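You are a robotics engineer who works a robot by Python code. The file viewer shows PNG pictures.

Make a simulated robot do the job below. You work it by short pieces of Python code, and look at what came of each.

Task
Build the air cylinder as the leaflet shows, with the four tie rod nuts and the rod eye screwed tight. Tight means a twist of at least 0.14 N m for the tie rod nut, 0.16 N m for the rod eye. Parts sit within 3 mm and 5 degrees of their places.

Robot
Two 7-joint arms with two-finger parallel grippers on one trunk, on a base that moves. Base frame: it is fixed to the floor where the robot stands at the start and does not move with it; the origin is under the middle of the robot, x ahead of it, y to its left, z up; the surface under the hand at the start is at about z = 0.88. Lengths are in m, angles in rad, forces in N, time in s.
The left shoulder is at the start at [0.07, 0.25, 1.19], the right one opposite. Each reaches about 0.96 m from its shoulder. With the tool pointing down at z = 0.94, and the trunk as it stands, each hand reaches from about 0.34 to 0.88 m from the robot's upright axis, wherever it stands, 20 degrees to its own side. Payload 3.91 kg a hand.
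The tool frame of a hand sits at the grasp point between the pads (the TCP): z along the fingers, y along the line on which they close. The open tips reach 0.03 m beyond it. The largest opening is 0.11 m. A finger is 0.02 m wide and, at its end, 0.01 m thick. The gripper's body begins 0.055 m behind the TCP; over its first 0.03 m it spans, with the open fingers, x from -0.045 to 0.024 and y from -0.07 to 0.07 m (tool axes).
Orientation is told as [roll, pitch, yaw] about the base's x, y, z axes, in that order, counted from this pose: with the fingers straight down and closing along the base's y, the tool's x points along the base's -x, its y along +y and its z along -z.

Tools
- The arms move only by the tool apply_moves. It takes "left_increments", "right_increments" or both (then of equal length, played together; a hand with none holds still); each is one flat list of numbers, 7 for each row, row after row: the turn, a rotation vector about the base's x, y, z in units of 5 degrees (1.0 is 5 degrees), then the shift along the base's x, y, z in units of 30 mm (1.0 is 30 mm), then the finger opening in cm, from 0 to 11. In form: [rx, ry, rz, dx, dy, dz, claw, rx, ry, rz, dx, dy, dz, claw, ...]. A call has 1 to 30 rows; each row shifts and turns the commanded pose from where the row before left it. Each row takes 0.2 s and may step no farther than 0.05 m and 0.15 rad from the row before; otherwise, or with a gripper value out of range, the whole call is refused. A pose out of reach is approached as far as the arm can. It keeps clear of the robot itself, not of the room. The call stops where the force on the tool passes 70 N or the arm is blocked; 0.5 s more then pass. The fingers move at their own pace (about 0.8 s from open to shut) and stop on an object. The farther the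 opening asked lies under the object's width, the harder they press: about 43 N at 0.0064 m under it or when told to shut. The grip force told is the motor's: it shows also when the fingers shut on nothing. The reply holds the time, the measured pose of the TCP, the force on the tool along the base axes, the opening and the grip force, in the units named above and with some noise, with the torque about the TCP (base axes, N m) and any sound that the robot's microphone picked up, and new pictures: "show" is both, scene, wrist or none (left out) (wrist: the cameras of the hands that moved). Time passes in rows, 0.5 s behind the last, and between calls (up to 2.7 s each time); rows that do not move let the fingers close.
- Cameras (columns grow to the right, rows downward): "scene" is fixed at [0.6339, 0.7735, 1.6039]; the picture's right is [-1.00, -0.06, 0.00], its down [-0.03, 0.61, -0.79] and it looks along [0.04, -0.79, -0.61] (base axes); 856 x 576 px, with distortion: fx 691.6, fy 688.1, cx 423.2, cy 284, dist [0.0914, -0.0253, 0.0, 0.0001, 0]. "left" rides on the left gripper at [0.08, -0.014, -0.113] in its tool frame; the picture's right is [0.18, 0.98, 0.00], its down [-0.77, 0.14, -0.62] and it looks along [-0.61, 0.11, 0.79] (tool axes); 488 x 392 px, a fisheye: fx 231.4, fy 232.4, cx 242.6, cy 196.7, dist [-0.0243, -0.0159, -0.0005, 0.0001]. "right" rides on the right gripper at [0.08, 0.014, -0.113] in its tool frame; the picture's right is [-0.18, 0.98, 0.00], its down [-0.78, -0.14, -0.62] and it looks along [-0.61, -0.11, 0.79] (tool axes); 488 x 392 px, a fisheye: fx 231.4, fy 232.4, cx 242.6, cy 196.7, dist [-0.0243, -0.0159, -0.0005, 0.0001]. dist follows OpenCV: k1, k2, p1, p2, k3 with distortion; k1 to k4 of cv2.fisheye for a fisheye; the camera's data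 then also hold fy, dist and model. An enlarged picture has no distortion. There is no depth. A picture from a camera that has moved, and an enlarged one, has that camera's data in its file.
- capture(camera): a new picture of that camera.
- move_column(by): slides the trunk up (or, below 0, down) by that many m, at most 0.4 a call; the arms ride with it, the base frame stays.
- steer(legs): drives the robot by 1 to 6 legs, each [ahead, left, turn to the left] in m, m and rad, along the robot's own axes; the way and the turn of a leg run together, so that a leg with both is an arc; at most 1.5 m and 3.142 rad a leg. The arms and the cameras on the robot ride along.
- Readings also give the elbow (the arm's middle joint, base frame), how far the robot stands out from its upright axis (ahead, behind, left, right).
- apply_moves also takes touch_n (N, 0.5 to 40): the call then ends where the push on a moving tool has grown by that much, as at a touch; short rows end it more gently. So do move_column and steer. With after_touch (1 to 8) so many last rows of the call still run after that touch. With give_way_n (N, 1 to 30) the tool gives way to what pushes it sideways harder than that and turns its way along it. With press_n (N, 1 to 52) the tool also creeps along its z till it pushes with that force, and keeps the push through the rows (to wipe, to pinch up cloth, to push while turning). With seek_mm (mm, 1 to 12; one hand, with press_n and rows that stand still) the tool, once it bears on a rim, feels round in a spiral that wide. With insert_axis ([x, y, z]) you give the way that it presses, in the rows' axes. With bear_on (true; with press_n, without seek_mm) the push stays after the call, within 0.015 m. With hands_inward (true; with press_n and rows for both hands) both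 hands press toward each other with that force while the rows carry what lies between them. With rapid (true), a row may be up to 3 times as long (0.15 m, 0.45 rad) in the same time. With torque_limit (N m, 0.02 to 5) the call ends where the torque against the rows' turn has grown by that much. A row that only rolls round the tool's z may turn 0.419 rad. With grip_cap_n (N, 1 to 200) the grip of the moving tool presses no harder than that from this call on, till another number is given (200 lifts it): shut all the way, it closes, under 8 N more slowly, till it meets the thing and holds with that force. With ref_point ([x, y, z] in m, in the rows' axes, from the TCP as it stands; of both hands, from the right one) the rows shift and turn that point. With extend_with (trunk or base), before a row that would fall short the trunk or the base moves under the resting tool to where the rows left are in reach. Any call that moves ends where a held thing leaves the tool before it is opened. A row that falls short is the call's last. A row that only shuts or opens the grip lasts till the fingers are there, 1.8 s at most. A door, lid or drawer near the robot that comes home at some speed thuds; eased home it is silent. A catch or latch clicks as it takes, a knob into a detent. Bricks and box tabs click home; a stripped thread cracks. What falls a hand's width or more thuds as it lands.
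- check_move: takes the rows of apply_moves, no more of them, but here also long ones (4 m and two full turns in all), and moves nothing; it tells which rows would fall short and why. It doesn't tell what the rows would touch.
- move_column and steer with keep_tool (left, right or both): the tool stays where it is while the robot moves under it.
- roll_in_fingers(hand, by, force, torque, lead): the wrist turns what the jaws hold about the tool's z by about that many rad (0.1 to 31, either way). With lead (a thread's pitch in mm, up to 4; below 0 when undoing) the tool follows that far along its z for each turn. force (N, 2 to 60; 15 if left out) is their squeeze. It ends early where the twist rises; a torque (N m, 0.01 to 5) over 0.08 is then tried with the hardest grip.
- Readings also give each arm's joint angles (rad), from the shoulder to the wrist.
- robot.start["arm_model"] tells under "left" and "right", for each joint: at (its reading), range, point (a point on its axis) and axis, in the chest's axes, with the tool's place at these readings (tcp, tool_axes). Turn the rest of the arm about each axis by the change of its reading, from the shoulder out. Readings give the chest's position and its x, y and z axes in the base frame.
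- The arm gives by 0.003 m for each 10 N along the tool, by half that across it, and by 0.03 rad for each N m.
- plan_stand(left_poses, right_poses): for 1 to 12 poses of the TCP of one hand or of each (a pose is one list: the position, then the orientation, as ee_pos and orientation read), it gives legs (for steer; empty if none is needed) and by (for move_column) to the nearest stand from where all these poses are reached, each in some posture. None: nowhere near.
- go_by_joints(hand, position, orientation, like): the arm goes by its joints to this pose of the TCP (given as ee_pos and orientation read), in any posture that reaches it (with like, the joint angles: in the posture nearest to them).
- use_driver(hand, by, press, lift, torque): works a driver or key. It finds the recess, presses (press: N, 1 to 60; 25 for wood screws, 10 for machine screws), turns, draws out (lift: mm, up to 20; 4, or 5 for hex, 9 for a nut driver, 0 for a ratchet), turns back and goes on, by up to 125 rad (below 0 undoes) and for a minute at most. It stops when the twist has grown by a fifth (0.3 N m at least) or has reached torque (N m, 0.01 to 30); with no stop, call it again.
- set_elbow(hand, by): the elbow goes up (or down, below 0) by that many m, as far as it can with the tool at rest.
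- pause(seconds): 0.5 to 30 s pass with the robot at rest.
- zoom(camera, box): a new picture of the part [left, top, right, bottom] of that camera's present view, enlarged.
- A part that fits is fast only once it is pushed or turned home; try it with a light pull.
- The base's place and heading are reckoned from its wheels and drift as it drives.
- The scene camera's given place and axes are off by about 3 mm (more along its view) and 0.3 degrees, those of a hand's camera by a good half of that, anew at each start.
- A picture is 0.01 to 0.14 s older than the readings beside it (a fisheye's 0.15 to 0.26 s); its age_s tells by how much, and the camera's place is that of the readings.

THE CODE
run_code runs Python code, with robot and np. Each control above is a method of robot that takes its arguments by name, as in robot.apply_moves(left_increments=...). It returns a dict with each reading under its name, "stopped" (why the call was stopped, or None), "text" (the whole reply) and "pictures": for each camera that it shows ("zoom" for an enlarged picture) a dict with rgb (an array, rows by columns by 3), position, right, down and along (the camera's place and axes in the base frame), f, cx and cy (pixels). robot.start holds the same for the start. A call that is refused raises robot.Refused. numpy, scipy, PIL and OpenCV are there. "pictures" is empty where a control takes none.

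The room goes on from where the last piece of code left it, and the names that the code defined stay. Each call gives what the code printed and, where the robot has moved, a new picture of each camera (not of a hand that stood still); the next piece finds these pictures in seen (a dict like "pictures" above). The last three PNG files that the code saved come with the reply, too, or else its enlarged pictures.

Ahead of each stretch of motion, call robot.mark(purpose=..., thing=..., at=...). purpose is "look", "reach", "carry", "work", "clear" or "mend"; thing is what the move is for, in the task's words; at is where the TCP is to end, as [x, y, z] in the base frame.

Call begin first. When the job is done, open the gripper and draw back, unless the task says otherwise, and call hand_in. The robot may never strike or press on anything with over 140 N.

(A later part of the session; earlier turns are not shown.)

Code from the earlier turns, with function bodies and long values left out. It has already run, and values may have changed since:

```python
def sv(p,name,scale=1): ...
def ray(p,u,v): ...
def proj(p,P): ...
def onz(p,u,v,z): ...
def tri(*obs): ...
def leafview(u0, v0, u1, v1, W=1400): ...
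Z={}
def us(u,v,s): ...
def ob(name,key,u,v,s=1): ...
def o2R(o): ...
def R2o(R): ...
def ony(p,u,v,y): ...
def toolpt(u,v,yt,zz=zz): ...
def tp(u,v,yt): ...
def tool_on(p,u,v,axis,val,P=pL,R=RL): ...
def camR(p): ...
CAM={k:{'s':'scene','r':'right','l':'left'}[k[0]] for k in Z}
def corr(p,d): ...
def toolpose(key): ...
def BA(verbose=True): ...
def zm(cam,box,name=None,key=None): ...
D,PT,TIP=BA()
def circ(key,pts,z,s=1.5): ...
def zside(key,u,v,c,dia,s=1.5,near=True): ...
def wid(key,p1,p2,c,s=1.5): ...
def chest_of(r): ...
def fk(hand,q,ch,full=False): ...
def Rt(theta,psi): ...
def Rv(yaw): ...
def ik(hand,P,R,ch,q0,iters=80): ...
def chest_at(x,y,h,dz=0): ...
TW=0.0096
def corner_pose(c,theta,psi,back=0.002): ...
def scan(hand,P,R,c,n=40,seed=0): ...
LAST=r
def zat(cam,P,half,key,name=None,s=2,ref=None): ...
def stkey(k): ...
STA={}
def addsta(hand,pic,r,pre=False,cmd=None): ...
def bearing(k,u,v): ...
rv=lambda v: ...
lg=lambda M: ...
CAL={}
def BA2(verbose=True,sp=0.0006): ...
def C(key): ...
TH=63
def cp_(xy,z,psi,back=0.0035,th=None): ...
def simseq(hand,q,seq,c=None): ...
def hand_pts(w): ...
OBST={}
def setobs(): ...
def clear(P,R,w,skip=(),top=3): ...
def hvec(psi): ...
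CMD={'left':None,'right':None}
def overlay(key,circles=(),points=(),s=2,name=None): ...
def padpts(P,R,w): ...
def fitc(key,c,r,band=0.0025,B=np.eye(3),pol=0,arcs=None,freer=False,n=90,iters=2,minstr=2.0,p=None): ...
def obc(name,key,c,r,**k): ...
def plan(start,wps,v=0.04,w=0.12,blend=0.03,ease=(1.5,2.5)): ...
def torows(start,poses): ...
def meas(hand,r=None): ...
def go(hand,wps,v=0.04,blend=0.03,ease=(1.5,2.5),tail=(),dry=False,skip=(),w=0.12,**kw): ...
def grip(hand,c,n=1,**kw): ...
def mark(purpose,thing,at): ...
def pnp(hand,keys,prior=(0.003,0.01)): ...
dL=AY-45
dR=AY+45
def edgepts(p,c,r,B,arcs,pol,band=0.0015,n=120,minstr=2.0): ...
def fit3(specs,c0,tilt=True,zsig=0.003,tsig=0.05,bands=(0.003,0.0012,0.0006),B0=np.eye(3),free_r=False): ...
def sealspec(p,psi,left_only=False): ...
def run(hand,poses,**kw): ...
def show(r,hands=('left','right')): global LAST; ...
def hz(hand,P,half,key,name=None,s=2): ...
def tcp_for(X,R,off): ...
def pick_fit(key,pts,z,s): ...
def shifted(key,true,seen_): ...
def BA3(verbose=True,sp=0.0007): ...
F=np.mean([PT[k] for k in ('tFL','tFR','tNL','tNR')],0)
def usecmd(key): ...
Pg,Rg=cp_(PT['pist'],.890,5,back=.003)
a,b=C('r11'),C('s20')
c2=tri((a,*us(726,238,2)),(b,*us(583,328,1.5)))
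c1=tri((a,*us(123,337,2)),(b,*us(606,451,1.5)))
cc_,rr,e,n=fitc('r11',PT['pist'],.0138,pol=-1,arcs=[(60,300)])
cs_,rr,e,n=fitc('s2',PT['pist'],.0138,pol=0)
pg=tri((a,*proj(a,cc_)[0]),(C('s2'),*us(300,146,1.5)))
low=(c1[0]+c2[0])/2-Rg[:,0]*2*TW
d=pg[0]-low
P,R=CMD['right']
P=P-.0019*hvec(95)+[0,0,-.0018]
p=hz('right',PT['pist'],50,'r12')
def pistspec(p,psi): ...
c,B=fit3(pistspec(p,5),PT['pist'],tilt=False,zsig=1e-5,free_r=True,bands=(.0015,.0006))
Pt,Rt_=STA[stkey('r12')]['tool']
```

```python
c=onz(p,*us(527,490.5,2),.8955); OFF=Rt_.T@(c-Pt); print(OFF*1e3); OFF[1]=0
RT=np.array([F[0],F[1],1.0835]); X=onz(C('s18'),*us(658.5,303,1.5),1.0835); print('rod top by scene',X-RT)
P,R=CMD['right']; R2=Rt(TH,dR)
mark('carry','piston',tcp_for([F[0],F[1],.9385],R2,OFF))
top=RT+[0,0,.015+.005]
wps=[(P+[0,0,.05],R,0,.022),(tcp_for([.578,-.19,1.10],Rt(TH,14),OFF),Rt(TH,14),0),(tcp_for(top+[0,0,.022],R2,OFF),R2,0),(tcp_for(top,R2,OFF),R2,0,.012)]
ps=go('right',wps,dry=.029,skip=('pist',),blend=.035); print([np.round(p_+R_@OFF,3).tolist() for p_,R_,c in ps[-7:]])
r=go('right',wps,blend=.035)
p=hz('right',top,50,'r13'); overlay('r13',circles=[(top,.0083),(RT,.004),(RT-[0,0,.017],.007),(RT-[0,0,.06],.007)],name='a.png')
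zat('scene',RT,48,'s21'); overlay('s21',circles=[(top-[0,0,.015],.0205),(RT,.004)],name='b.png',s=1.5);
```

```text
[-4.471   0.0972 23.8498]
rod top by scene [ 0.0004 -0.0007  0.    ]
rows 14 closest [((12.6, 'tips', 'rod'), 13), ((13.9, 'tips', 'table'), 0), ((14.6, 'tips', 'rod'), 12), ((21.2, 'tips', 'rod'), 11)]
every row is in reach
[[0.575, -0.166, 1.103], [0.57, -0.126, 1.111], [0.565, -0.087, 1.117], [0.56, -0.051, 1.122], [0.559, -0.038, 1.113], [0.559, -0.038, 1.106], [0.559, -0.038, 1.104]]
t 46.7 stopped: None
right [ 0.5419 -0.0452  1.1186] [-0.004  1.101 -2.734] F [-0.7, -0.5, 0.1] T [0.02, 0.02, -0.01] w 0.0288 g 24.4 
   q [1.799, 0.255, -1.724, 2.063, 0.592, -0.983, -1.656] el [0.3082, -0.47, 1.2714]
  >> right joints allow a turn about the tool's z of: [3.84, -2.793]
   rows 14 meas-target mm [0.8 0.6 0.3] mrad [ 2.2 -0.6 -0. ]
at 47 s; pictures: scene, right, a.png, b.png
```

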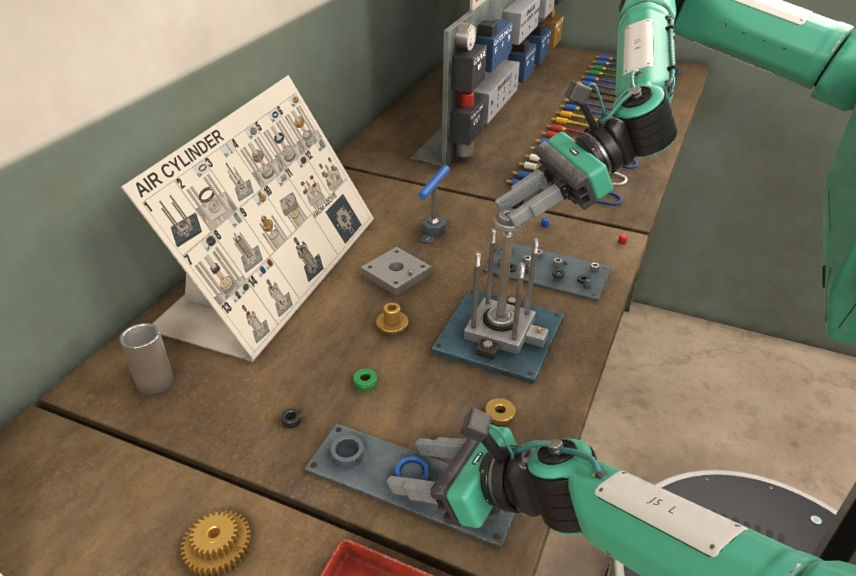

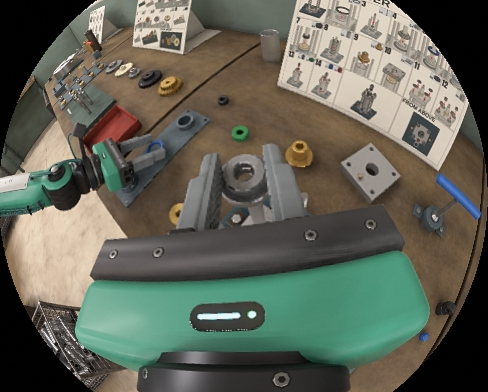

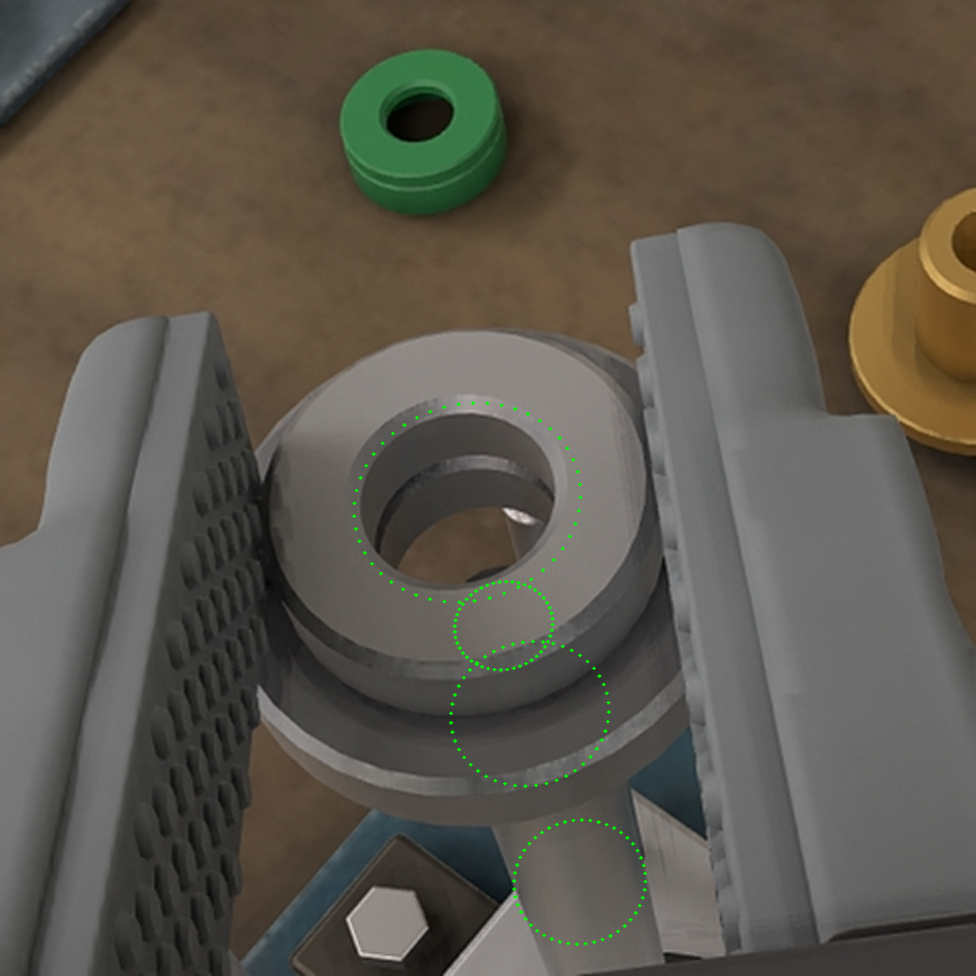

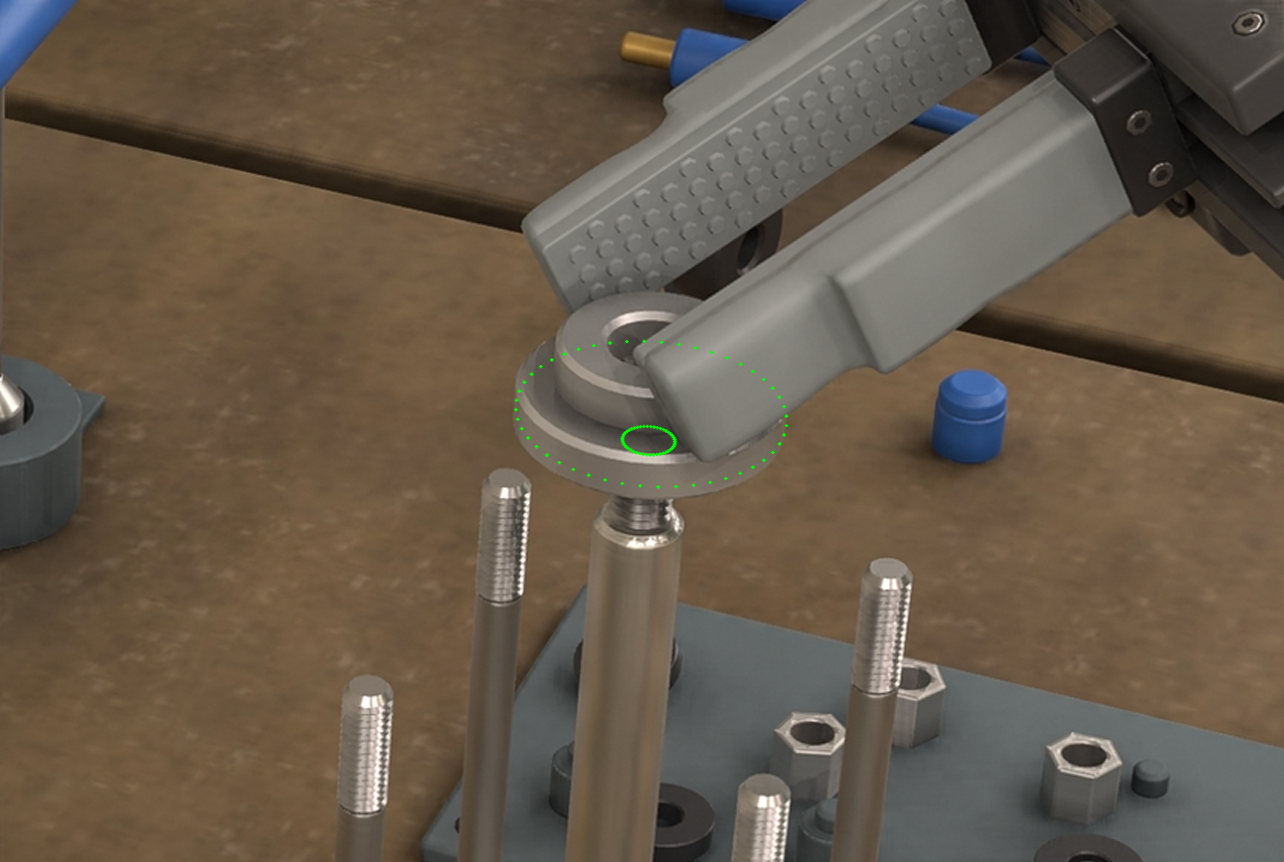

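```python
P,R=CMD['right']; P=P-.0005*hvec(dR+90)
r=go('right',[(P+[0,0,-.004],R,0,.004),(P+[0,0,-.03],R,0,.004),(P+[0,0,-.168],R,0,.008)],blend=.001,ease=(.5,.5),touch_n=6)
P,R=CMD['right']; print('piston top z',(P+R@OFF)[2])
zat('scene',P+R@OFF,48,'s22','a.png',1.5);
```

```text
t 54.6 stopped: stopped in row 26 (right hand): the force on the tool changed by as much as was asked; the commanded pose now lies on the row's line, as far along as the tool got
right [ 0.5414 -0.0451  0.9551] [ 0.001  1.108 -2.73 ] F [-0.6, -0.7, 0.0] T [0.0, 0.02, -0.02] w 0.0288 g 24.3 
   q [1.478, 0.23, -1.885, 1.99, 0.157, -0.977, -1.555] el [0.3194, -0.4643, 1.143]
  >> right joints allow a turn about the tool's z of: [3.491, -2.618]
   rows 26 meas-target mm [0.1 1.2 4.8] mrad [ 3.  -7.9 -0.5]
piston top z 0.9402886770031781
at 55 s; pictures: scene, right, a.png
```

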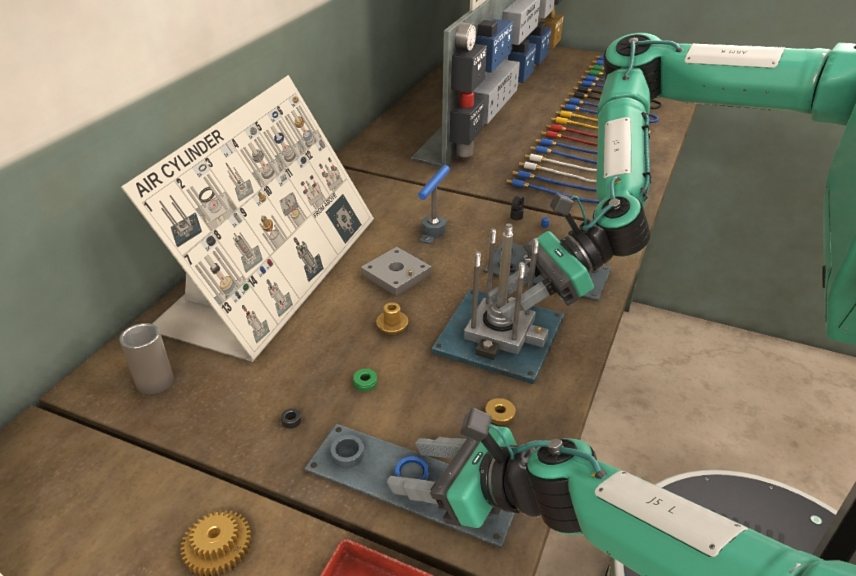

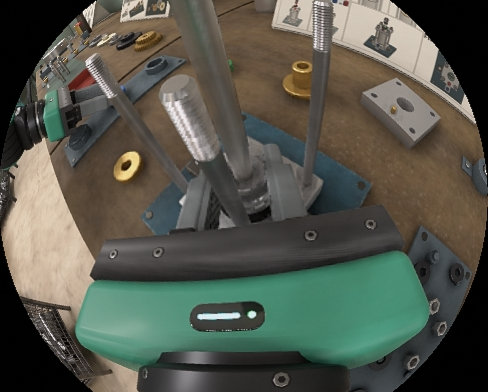

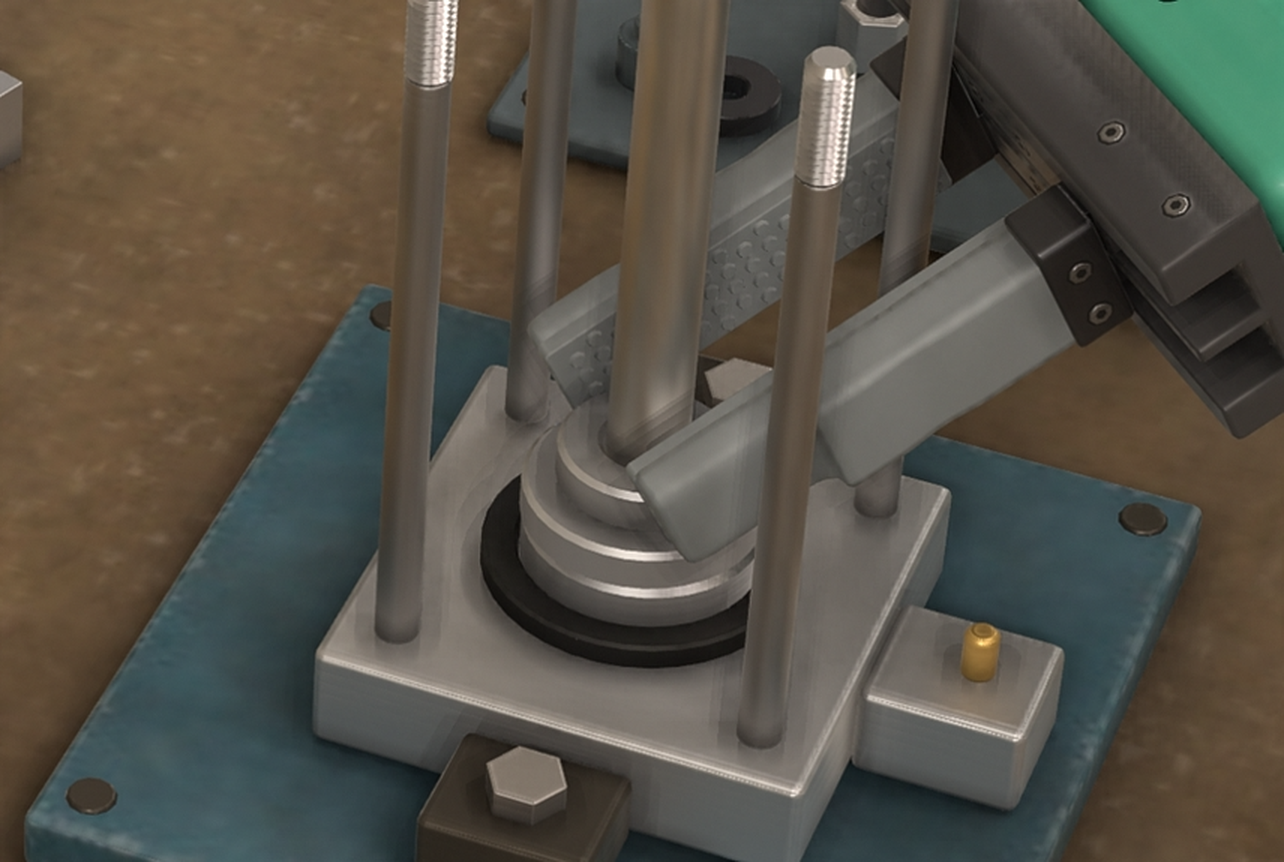

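```python
P,R=CMD['right']
Pw,_=cp_(F-.13*hvec(dR),1.06,dR,back=0)
mark('clear','piston',Pw)
ps=[(P,R,3.5),(P+[0,0,.002],R,3.7)]+plan((P+[0,0,.002],R,3.7),[(P-.065*hvec(dR)+[0,0,.045],R,3.7,.028),(Pw,R,3.7)],v=.04)
print(sorted((clear(p_,R_,c/100,('pist',),1)[0],i) for i,(p_,R_,c) in enumerate(ps))[:3],robot.check_move(right_increments=torows(CMD['right'],ps))['text'])
r=run('right',ps)
hz('right',[F[0],F[1],.99],75,'r14'); overlay('r14',points=[PT[k] for k in ('tFL','tFR','tNL','tNR','pFL','pFR','pNL','pNR','pin')]+[RT],name='a.png')
Pt,Rt_=STA[stkey('l20')]['tool']; X=onz(C('l20'),*us(496,510,2),PT['blue'][2]); want,_=cp_(X,.8962,-28); print('left shift',(want-Pt)*1e3, CMD['left'][0])
P,R=CMD['left']; P=P+want-Pt
mark('reach','blue piston seal',P)
r=run('left',[(P,R,5.0),(P,R,5.0),(P,R,0)],grip_cap_n=20)
p=hz('left',PT['blue'],50,'l21'); overlay('l21',circles=[(PT['blue'],.0196),(PT['blue'],.0158)],name='b.png');
```

```text
[((8.8, 'rail', 'tNR'), 0), ((8.8, 'rail', 'tNR'), 1), ((10.5, 'tips', 'rod'), 2)] every row is in reach
t 57.2 stopped: None
right [ 0.4198 -0.0982  1.083 ] [-0.003  1.099 -2.731] F [-0.3, 0.0, 0.6] T [0.0, 0.0, 0.03] w 0.0364 g 0.0 
   q [1.724, 0.442, -1.758, 2.452, 0.431, -1.182, -1.557] el [0.2654, -0.5309, 1.2377]
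  >> right joints allow a turn about the tool's z of: [4.189, -2.967]
   rows 10 meas-target mm [0.8 0.9 0.8] mrad [1.  1.1 2.1]
left shift [-1.0259  2.2258 -1.0213] [0.6614 0.2446 0.9189]
t 58.8 stopped: None
left [0.6605 0.2461 0.9181] [0.016 1.1   2.663] F [-0.2, -0.6, 0.6] T [0.0, 0.01, -0.01] w 0.0402 g 16.6 
   q [0.504, 1.602, -1.068, 2.115, -0.241, -0.407, -1.4] el [0.3049, 0.5812, 1.1853]
  >> left joints allow a turn about the tool's z of: [1.571, -4.363]
   rows 3 meas-target mm [ 0.2 -0.7  0.2] mrad [-6.6  3.  -4.2]
at 59 s; pictures: scene, right, left, a.png, b.png
```

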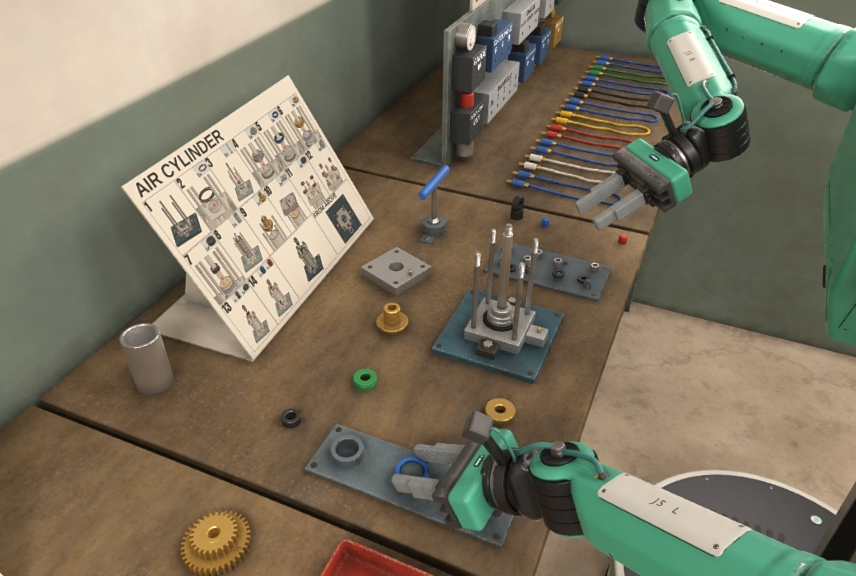

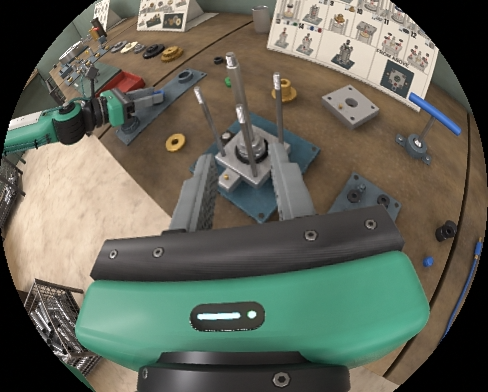

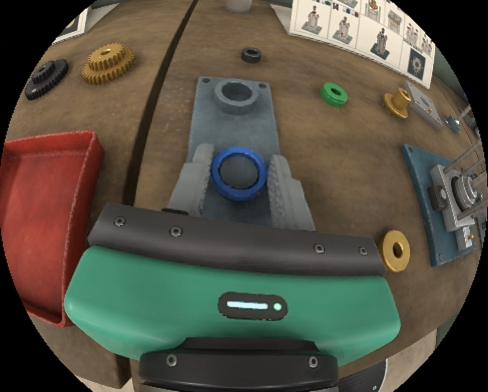

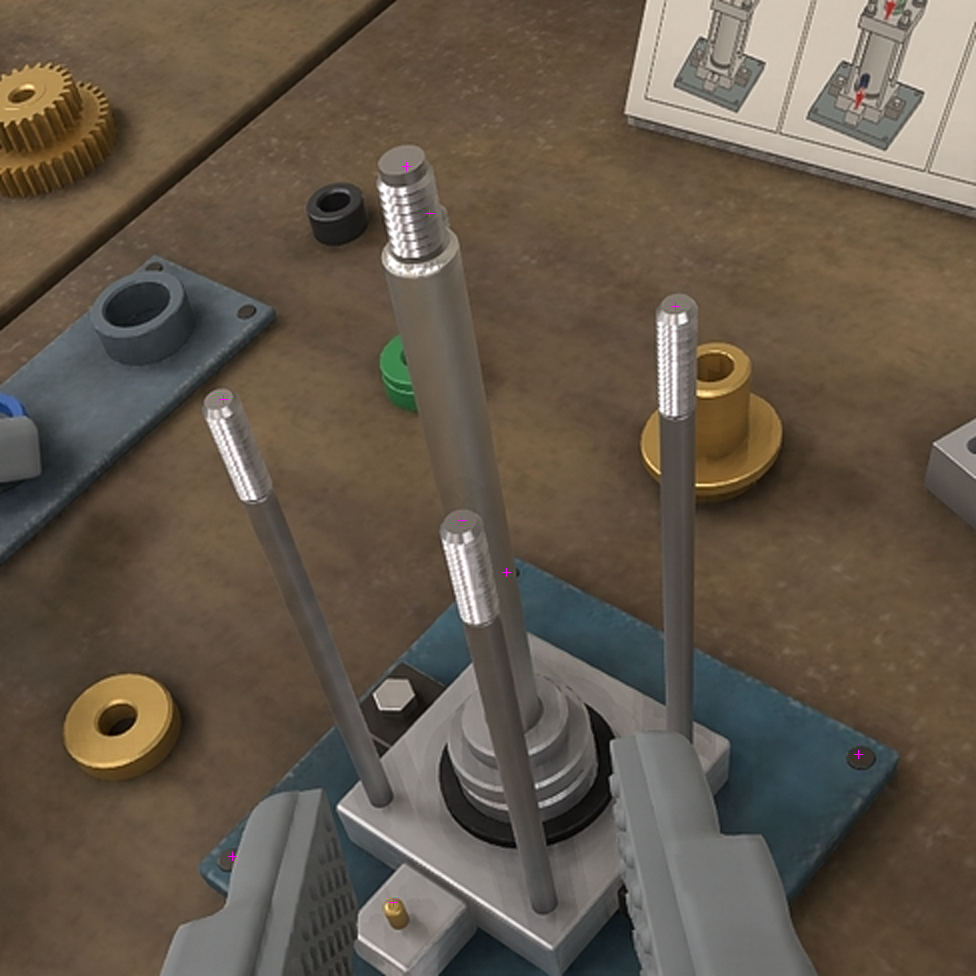

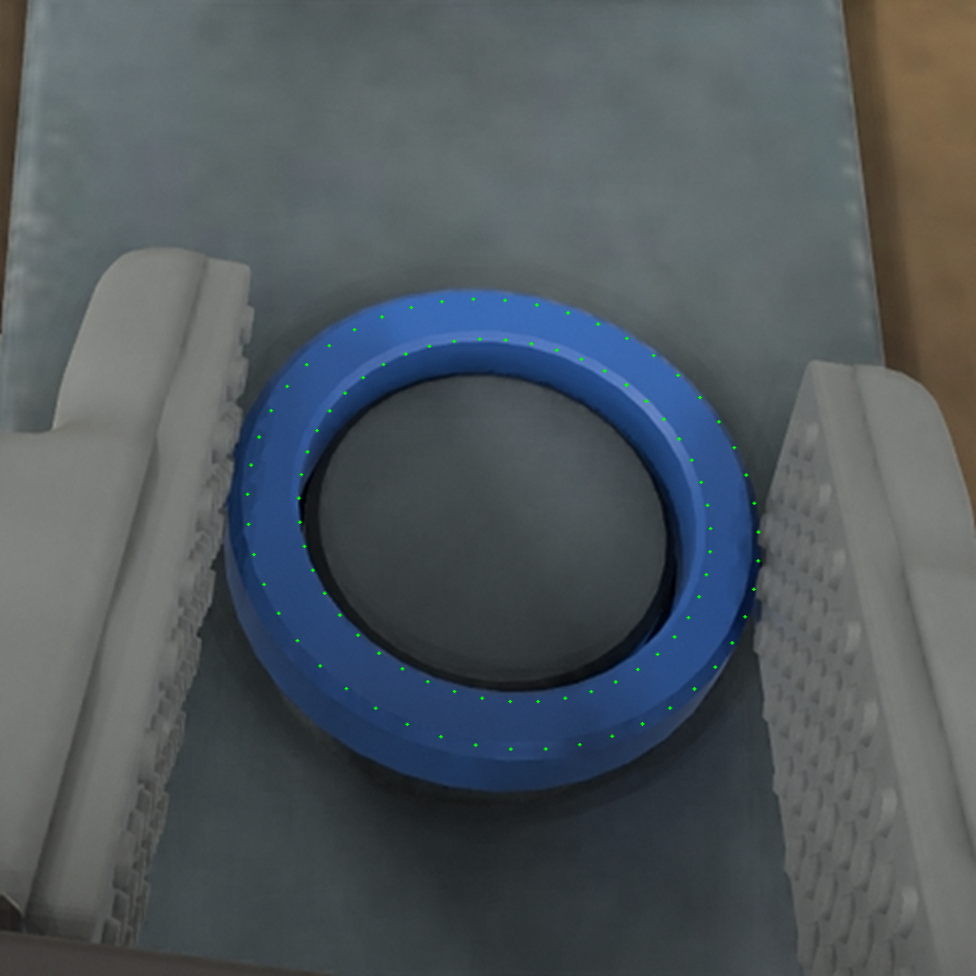

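```python
for n,q in dict(tNL=(221,398),tNR=(461,521),tFR=(677,304),pFR=(861,757),pin=(394,906),hexL=(394,693),gold=(117,716),bush=(713,366),bump=(335,202),t2FL=(154,267)).items(): ob(n,'r14',*q,2)
Pt,Rt_=STA[stkey('l21')]['tool']; c=onz(p,*us(497,510,2),PT['blue'][2]); OFF=Rt_.T@(c-Pt); print(OFF*1e3); OFF[1]=0
OBST.pop('pist'); OBST['stack']=(F[0],F[1],.0205,.932); OBST['rod']=(F[0],F[1],.007,1.084)
P,R=CMD['left']; R2=Rt(TH,dL)
mark('carry','blue piston seal',tcp_for([F[0],F[1],.9392],R2,OFF))
top=np.array([F[0],F[1],.9392+.0075+.004])
wps=[(P+[0,0,.04],R,0,.02),(tcp_for([.60,.09,1.105],Rt(TH,-50),OFF),Rt(TH,-50),0),(tcp_for([F[0],F[1],1.128],R2,OFF),R2,0,.035),(tcp_for([F[0],F[1],1.07],R2,OFF),R2,0,.016),(tcp_for(top,R2,OFF),R2,0,.025)]
ps=go('left',wps,dry=.04,skip=('blue',),blend=.025); print([np.round(p_+R_@OFF,3).tolist() for p_,R_,c in ps[-16:]])
```

```text
[-4.3244 -0.3317 24.7228]
rows 21 closest [((8.9, 'rail', 'tNL'), 18), ((8.9, 'rail', 'tNL'), 19), ((8.9, 'rail', 'tNL'), 20), ((10.7, 'box', 'sealped'), 0)]
every row is in reach
[[0.631, 0.149, 1.04], [0.618, 0.123, 1.069], [0.604, 0.097, 1.096], [0.592, 0.064, 1.11], [0.581, 0.031, 1.116], [0.57, -0.003, 1.122], [0.561, -0.032, 1.12], [0.559, -0.038, 1.103], [0.559, -0.038, 1.086], [0.559, -0.038, 1.067], [0.559, -0.038, 1.044], [0.559, -0.038, 1.019], [0.559, -0.038, 0.994], [0.559, -0.038, 0.971], [0.559, -0.038, 0.956], [0.559, -0.038, 0.951]]
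at 59 s; pictures: scene
```

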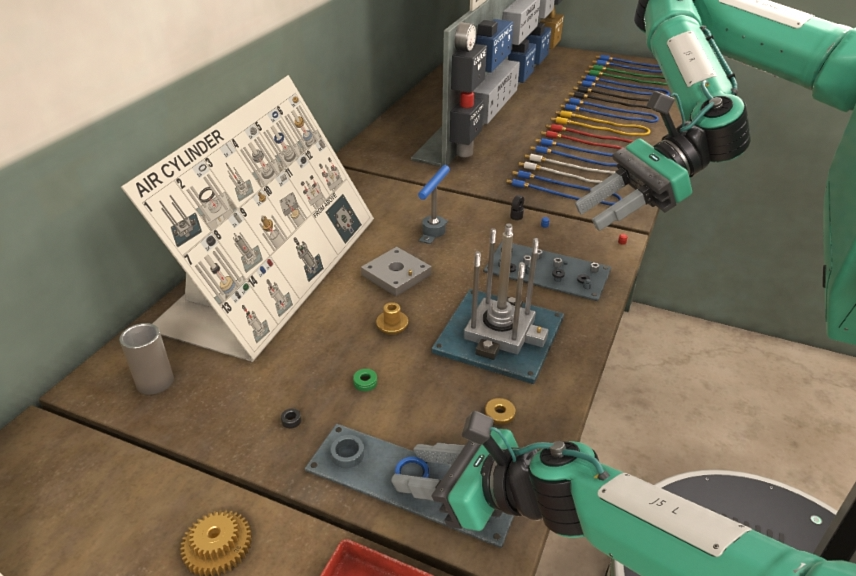

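```python
r=go('left',wps,blend=.025)
hub=np.array([F[0],F[1],.9388])
p=hz('left',top,50,'l22'); overlay('l22',circles=[(top,.0196),(top,.0158),(hub,.0138),(hub,.007)],name='a.png')
zat('right',top,24,'r15'); overlay('r15',circles=[(top,.0196),(hub,.0138),(hub-[0,0,.0075],.0195)],name='b.png');
```

```text
t 63.2 stopped: None
left [ 0.5505 -0.021   0.9667] [0.022 1.103 2.001] F [0.2, -0.1, 0.4] T [0.01, 0.0, -0.03] w 0.0402 g 16.6 
   q [0.546, 1.079, -0.817, 2.278, 0.812, -0.611, -2.791] el [0.3842, 0.491, 1.0224]
  >> left joints allow a turn about the tool's z of: [1.92, -5.411]
   rows 21 meas-target mm [-0.2 -1.3  0.9] mrad [-7.2  7.7 -0.6]
at 63 s; pictures: scene, left, a.png, b.png
```

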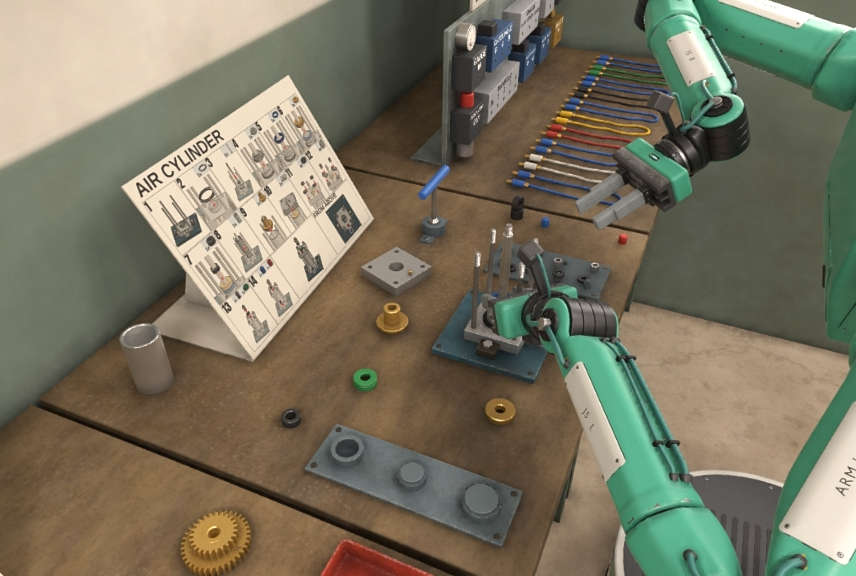

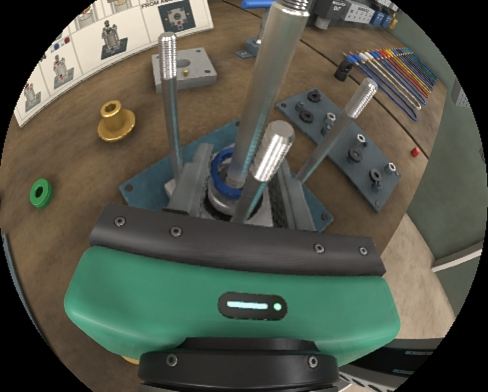

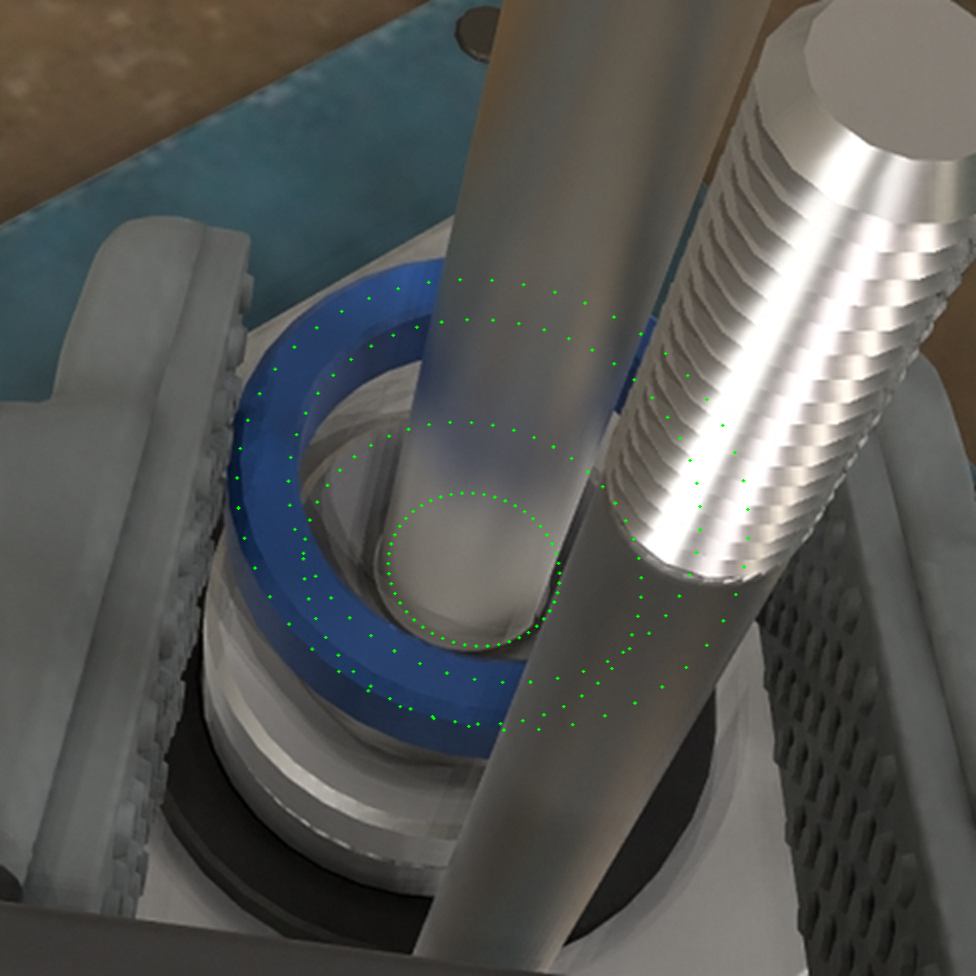

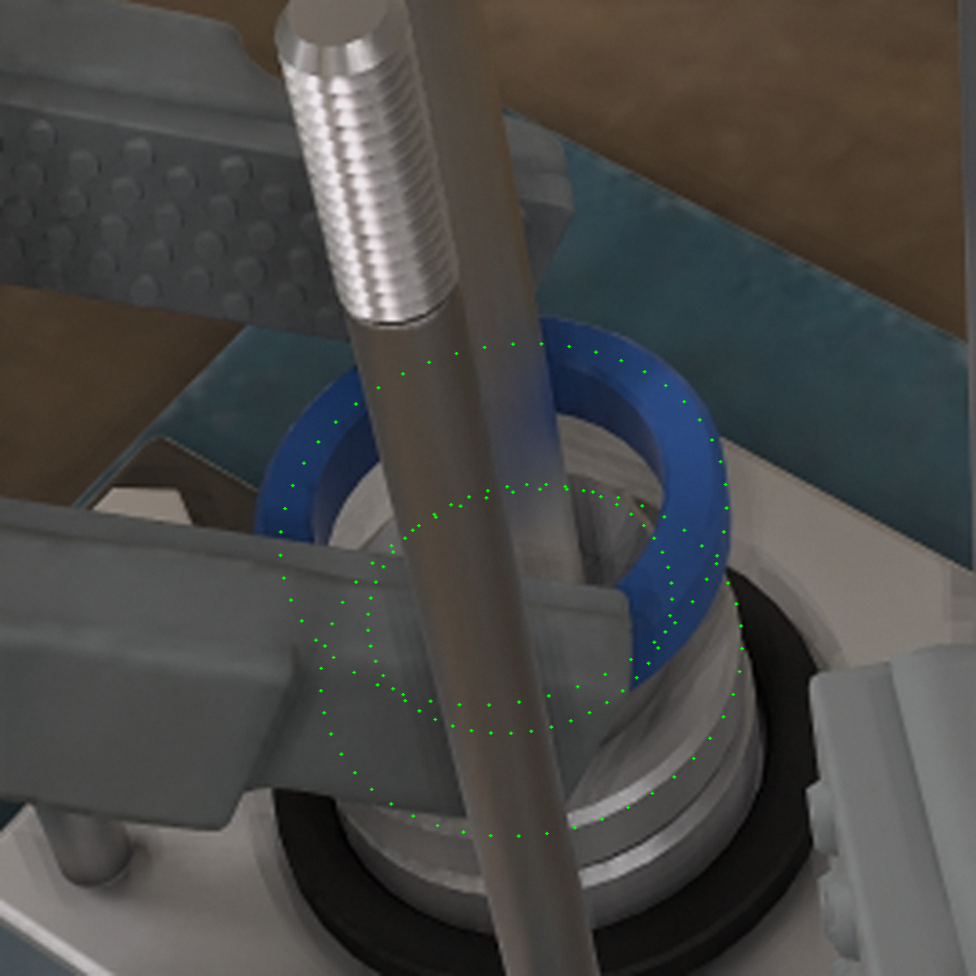

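```python
P,R=CMD['left']; P=P-.0003*hvec(dL)
r=go('left',[(P+[0,0,-.002],R,0),(P+[0,0,-.015],R,0)],v=.003,blend=.001,ease=(.5,.5),touch_n=7)
P,R=CMD['left']; print('top z',(P+R@OFF)[2])
zat('right',hub,24,'r15'); overlay('r15',circles=[(hub,.0196)],name='b.png')
p=hz('left',hub,50,'l22','a.png')
```

```text
t 65.2 stopped: stopped in row 6 (left hand): the force on the tool changed by as much as was asked; the commanded pose now lies on the row's line, as far along as the tool got
left [ 0.5505 -0.0209  0.955 ] [0.01  1.103 1.993] F [0.9, -0.3, 0.8] T [-0.05, -0.03, 0.04] w 0.0402 g 16.3 
   q [0.567, 1.093, -0.874, 2.267, 0.773, -0.571, -2.763] el [0.3888, 0.4942, 1.0262]
  >> left joints allow a turn about the tool's z of: [1.92, -5.585]
   rows 6 meas-target mm [-0.1 -1.4  4.2] mrad [-5.   2.7  2.1]
top z 0.9399230062828786
at 65 s; pictures: scene, left, b.png, a.png
```

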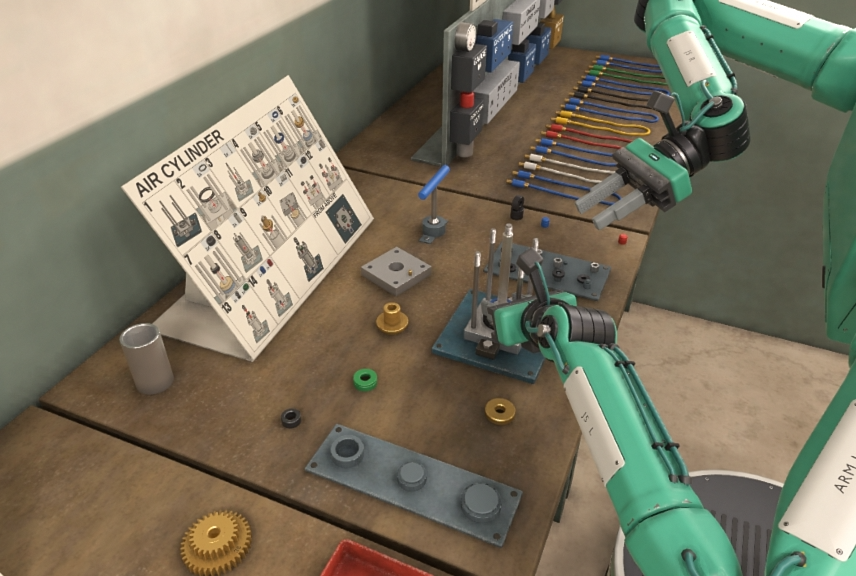

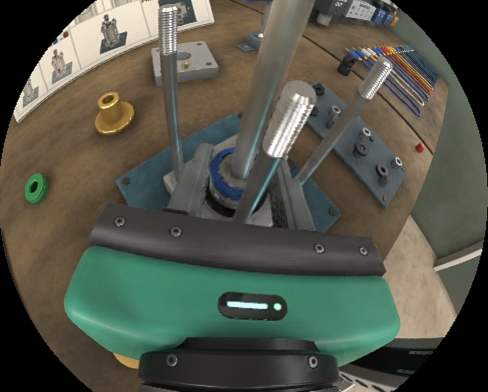

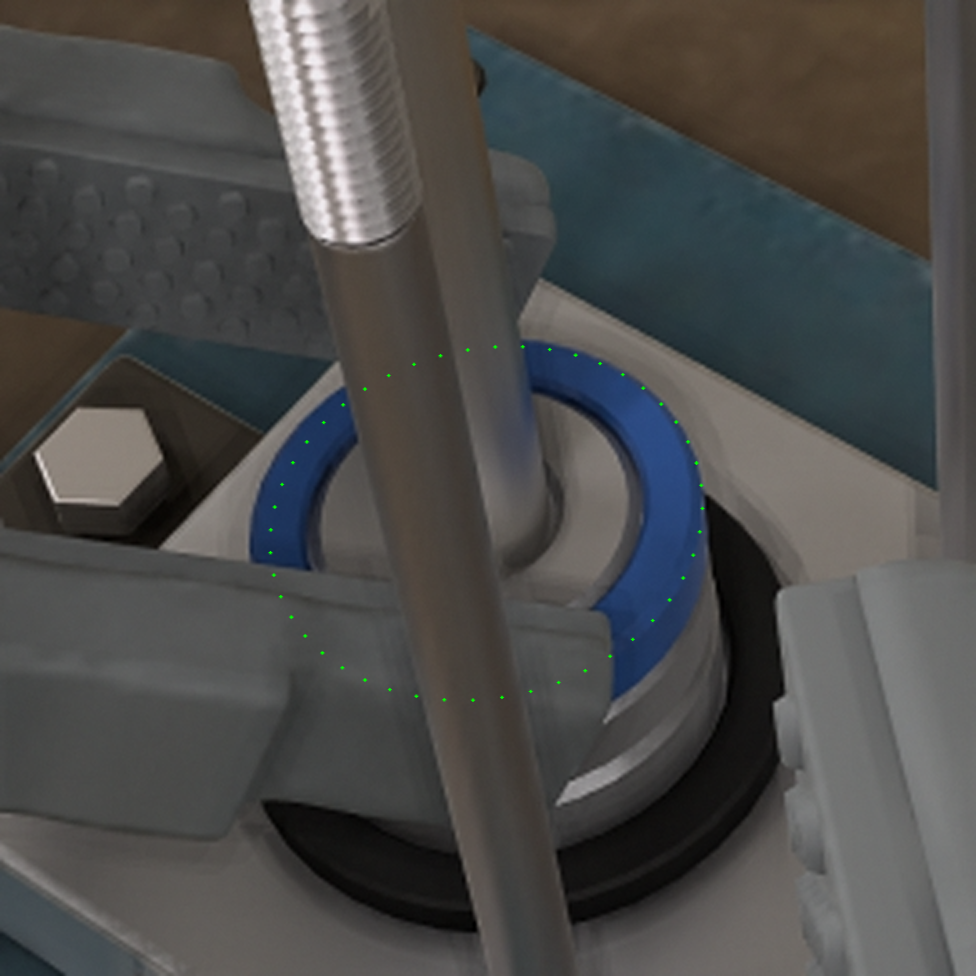

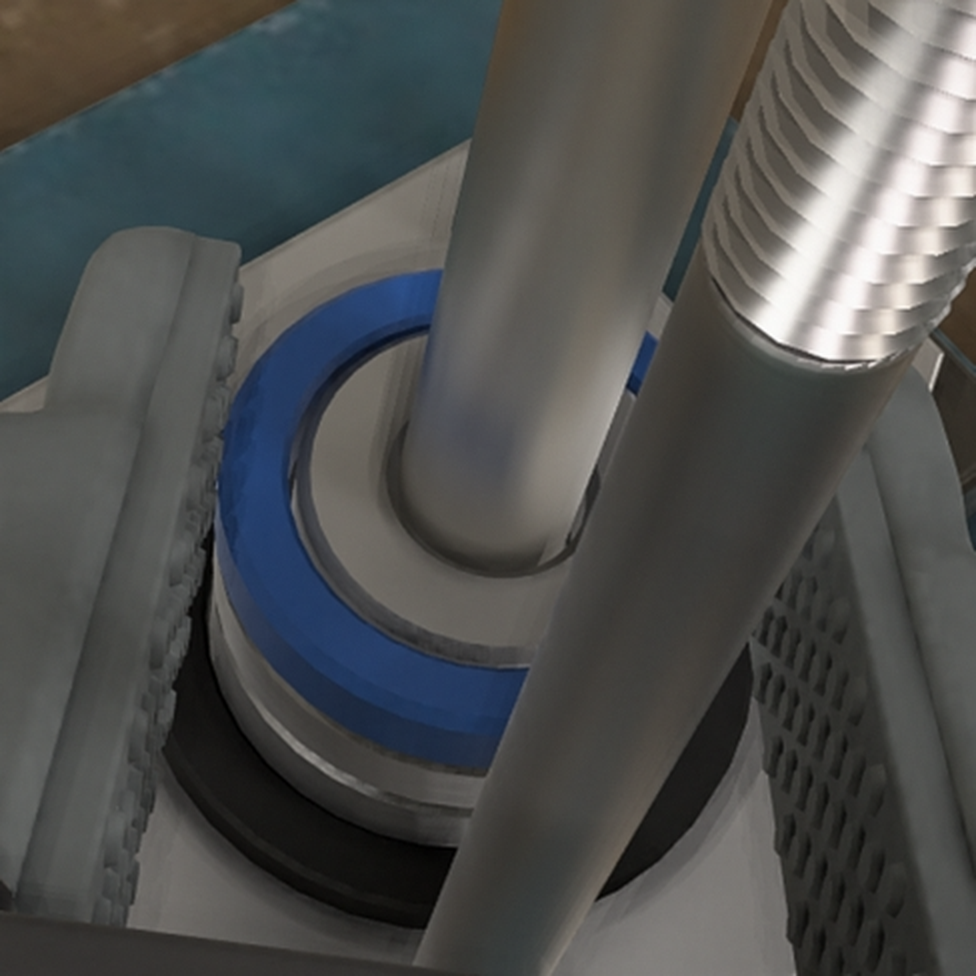

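```python
OBST['stack']=(F[0],F[1],.0205,.939); OBST.pop('blue'); OBST['blueped']=(*PT['blue'][:2],.018,.9)
P,R=CMD['left']
Pc=P-.075*hvec(dL)+[0,0,.015]
mark('clear','blue piston seal',Pc)
ps=[(P,R,4.6),(P,R,4.8)]+plan((P,R,4.8),[(Pc,R,5.0)],v=.028,ease=(1.5,1))
print(sorted((clear(p_,R_,c/100,('stack',),1)[0],i) for i,(p_,R_,c) in enumerate(ps))[:3])
r=run('left',ps)
Pg,Rg=cp_(PT['gold'],.8835,-42,back=.003)
wps=[(Pg+[0,0,.04],Rg,5.4),(Pg,Rg,5.4,.014)]
mark('reach','gold piston disc',Pg)
ps=go('left',wps,dry=True,skip=('gold',))
simseq('left',np.array(LAST['left_joint angles']),[('g+',wps[0][:2]),('g',wps[1][:2])])
```

```text
[((7.3, 'tips', 'tNR'), 2), ((7.4, 'tips', 'tNR'), 1), ((8.4, 'tips', 'tNR'), 0)]
t 67.0 stopped: None
left [0.5205 0.0478 0.9703] [0.016 1.096 1.989] F [0.0, -0.5, -0.4] T [0.03, -0.02, 0.05] w 0.0495 g 0.0 
   q [0.485, 1.374, -0.852, 2.381, 0.836, -0.387, -2.738] el [0.3419, 0.5565, 1.1092]
  >> left joints allow a turn about the tool's z of: [0.349, -6.283]
   rows 6 meas-target mm [-0.1 -1.5  0.3] mrad [ 0.3  8.1 -7.2]
rows 8 closest [((1.9, 'tips', 'table'), 7), ((4.6, 'tips', 'table'), 6), ((12.6, 'tips', 'table'), 5), ((25.4, 'tips', 'table'), 4)]
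every row is in reach
g+       [-0.02  1.54 -0.55  2.42 -0.11 -0.53 -1.7 ] [0.31 0.58 1.16] min|j6| 0.38 maxstep 0.23 err 0.0001
g        [-0.06  1.45 -0.58  2.36 -0.21 -0.52 -1.71] [0.31 0.57 1.13] min|j6| 0.52 maxstep 0.05 err 0.0000
at 67 s; pictures: scene, left
```

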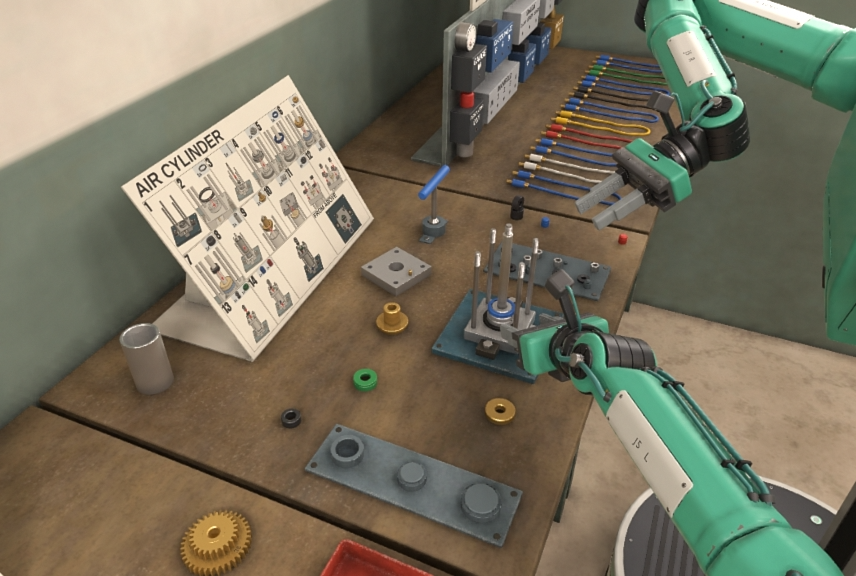

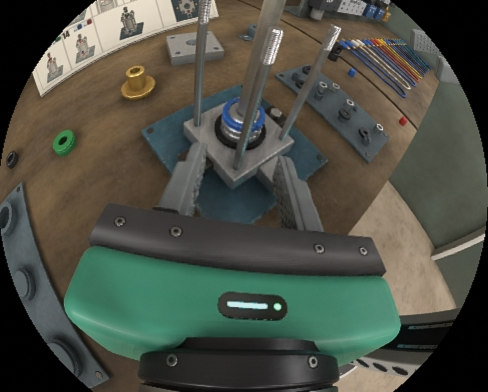

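```python
def sensed(hand):
    q=corr(robot.capture(camera=hand)['pictures'][hand],D[hand]); t,Rc=CAL['T'][hand]; R2=camR(q)@Rc.T; P1,R1=meas(hand)
    R=rv(.5*lg(R2@R1.T))@R1; return (P1+q['position']-R@t)/2,R
def sync(hand,g=0.55):
    P,R=sensed(hand); Pc,Rc=CMD[hand]; CMD[hand]=(Pc+g*(P-Pc),rv(g*lg(R@Rc.T))@Rc); return np.round((P-Pc)*1e3,1),np.round(lg(R@Rc.T)*1e3,1)
def usecmd(key):
    hand=CAM[key]; k=stkey(key)
    if k not in STA: addsta(hand,Z[key],LAST,cmd=CMD[hand])
    S=STA[k]; t,Rc=CAL['T'][hand]; P,R=S['cmd']
    if 'fit' not in S: S['fit']=(P+R@t,R@Rc); S['tool']=(P,R)
    return C(key)
_run=run
def run(hand,poses,**kw):
    r=_run(hand,poses,**kw)
    if np.linalg.norm(r[hand+'_ft_force'])<4: print('   sync',*sync(hand))
    return r
print(sync('left',.85))
r=go('left',wps)
p=hz('left',PT['gold'],50,'l23'); overlay('l23',circles=[(PT['gold'],.0194),(PT['gold'],.0082)],name='a.png')
zat('scene',PT['gold'],48,'s23'); overlay('s23',circles=[(PT['gold'],.0194)],points=padpts(*CMD['left'],.055),name='b.png',s=1.5);
```

```text
(array([ 0.7, -1.5,  0.4]), array([-0.3,  8.7, -7.4]))
t 69.0 stopped: None
left [0.5502 0.1351 0.9035] [-0.009  1.105  2.398] F [-0.4, -0.2, 0.4] T [0.01, 0.0, -0.04] w 0.0543 g 0.0 
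   q [-0.066, 1.445, -0.571, 2.358, -0.211, -0.518, -1.716] el [0.3072, 0.5739, 1.1219]
  >> left joints allow a turn about the tool's z of: [1.396, -5.934]
   rows 8 meas-target mm [ 0.   0.9 -2.2] mrad [-0.7 -6.8 -2.5]
   sync [ 0.1  0.5 -1.8] [-0.5 -7.  -2.1]
at 69 s; pictures: scene, left, a.png, b.png
```

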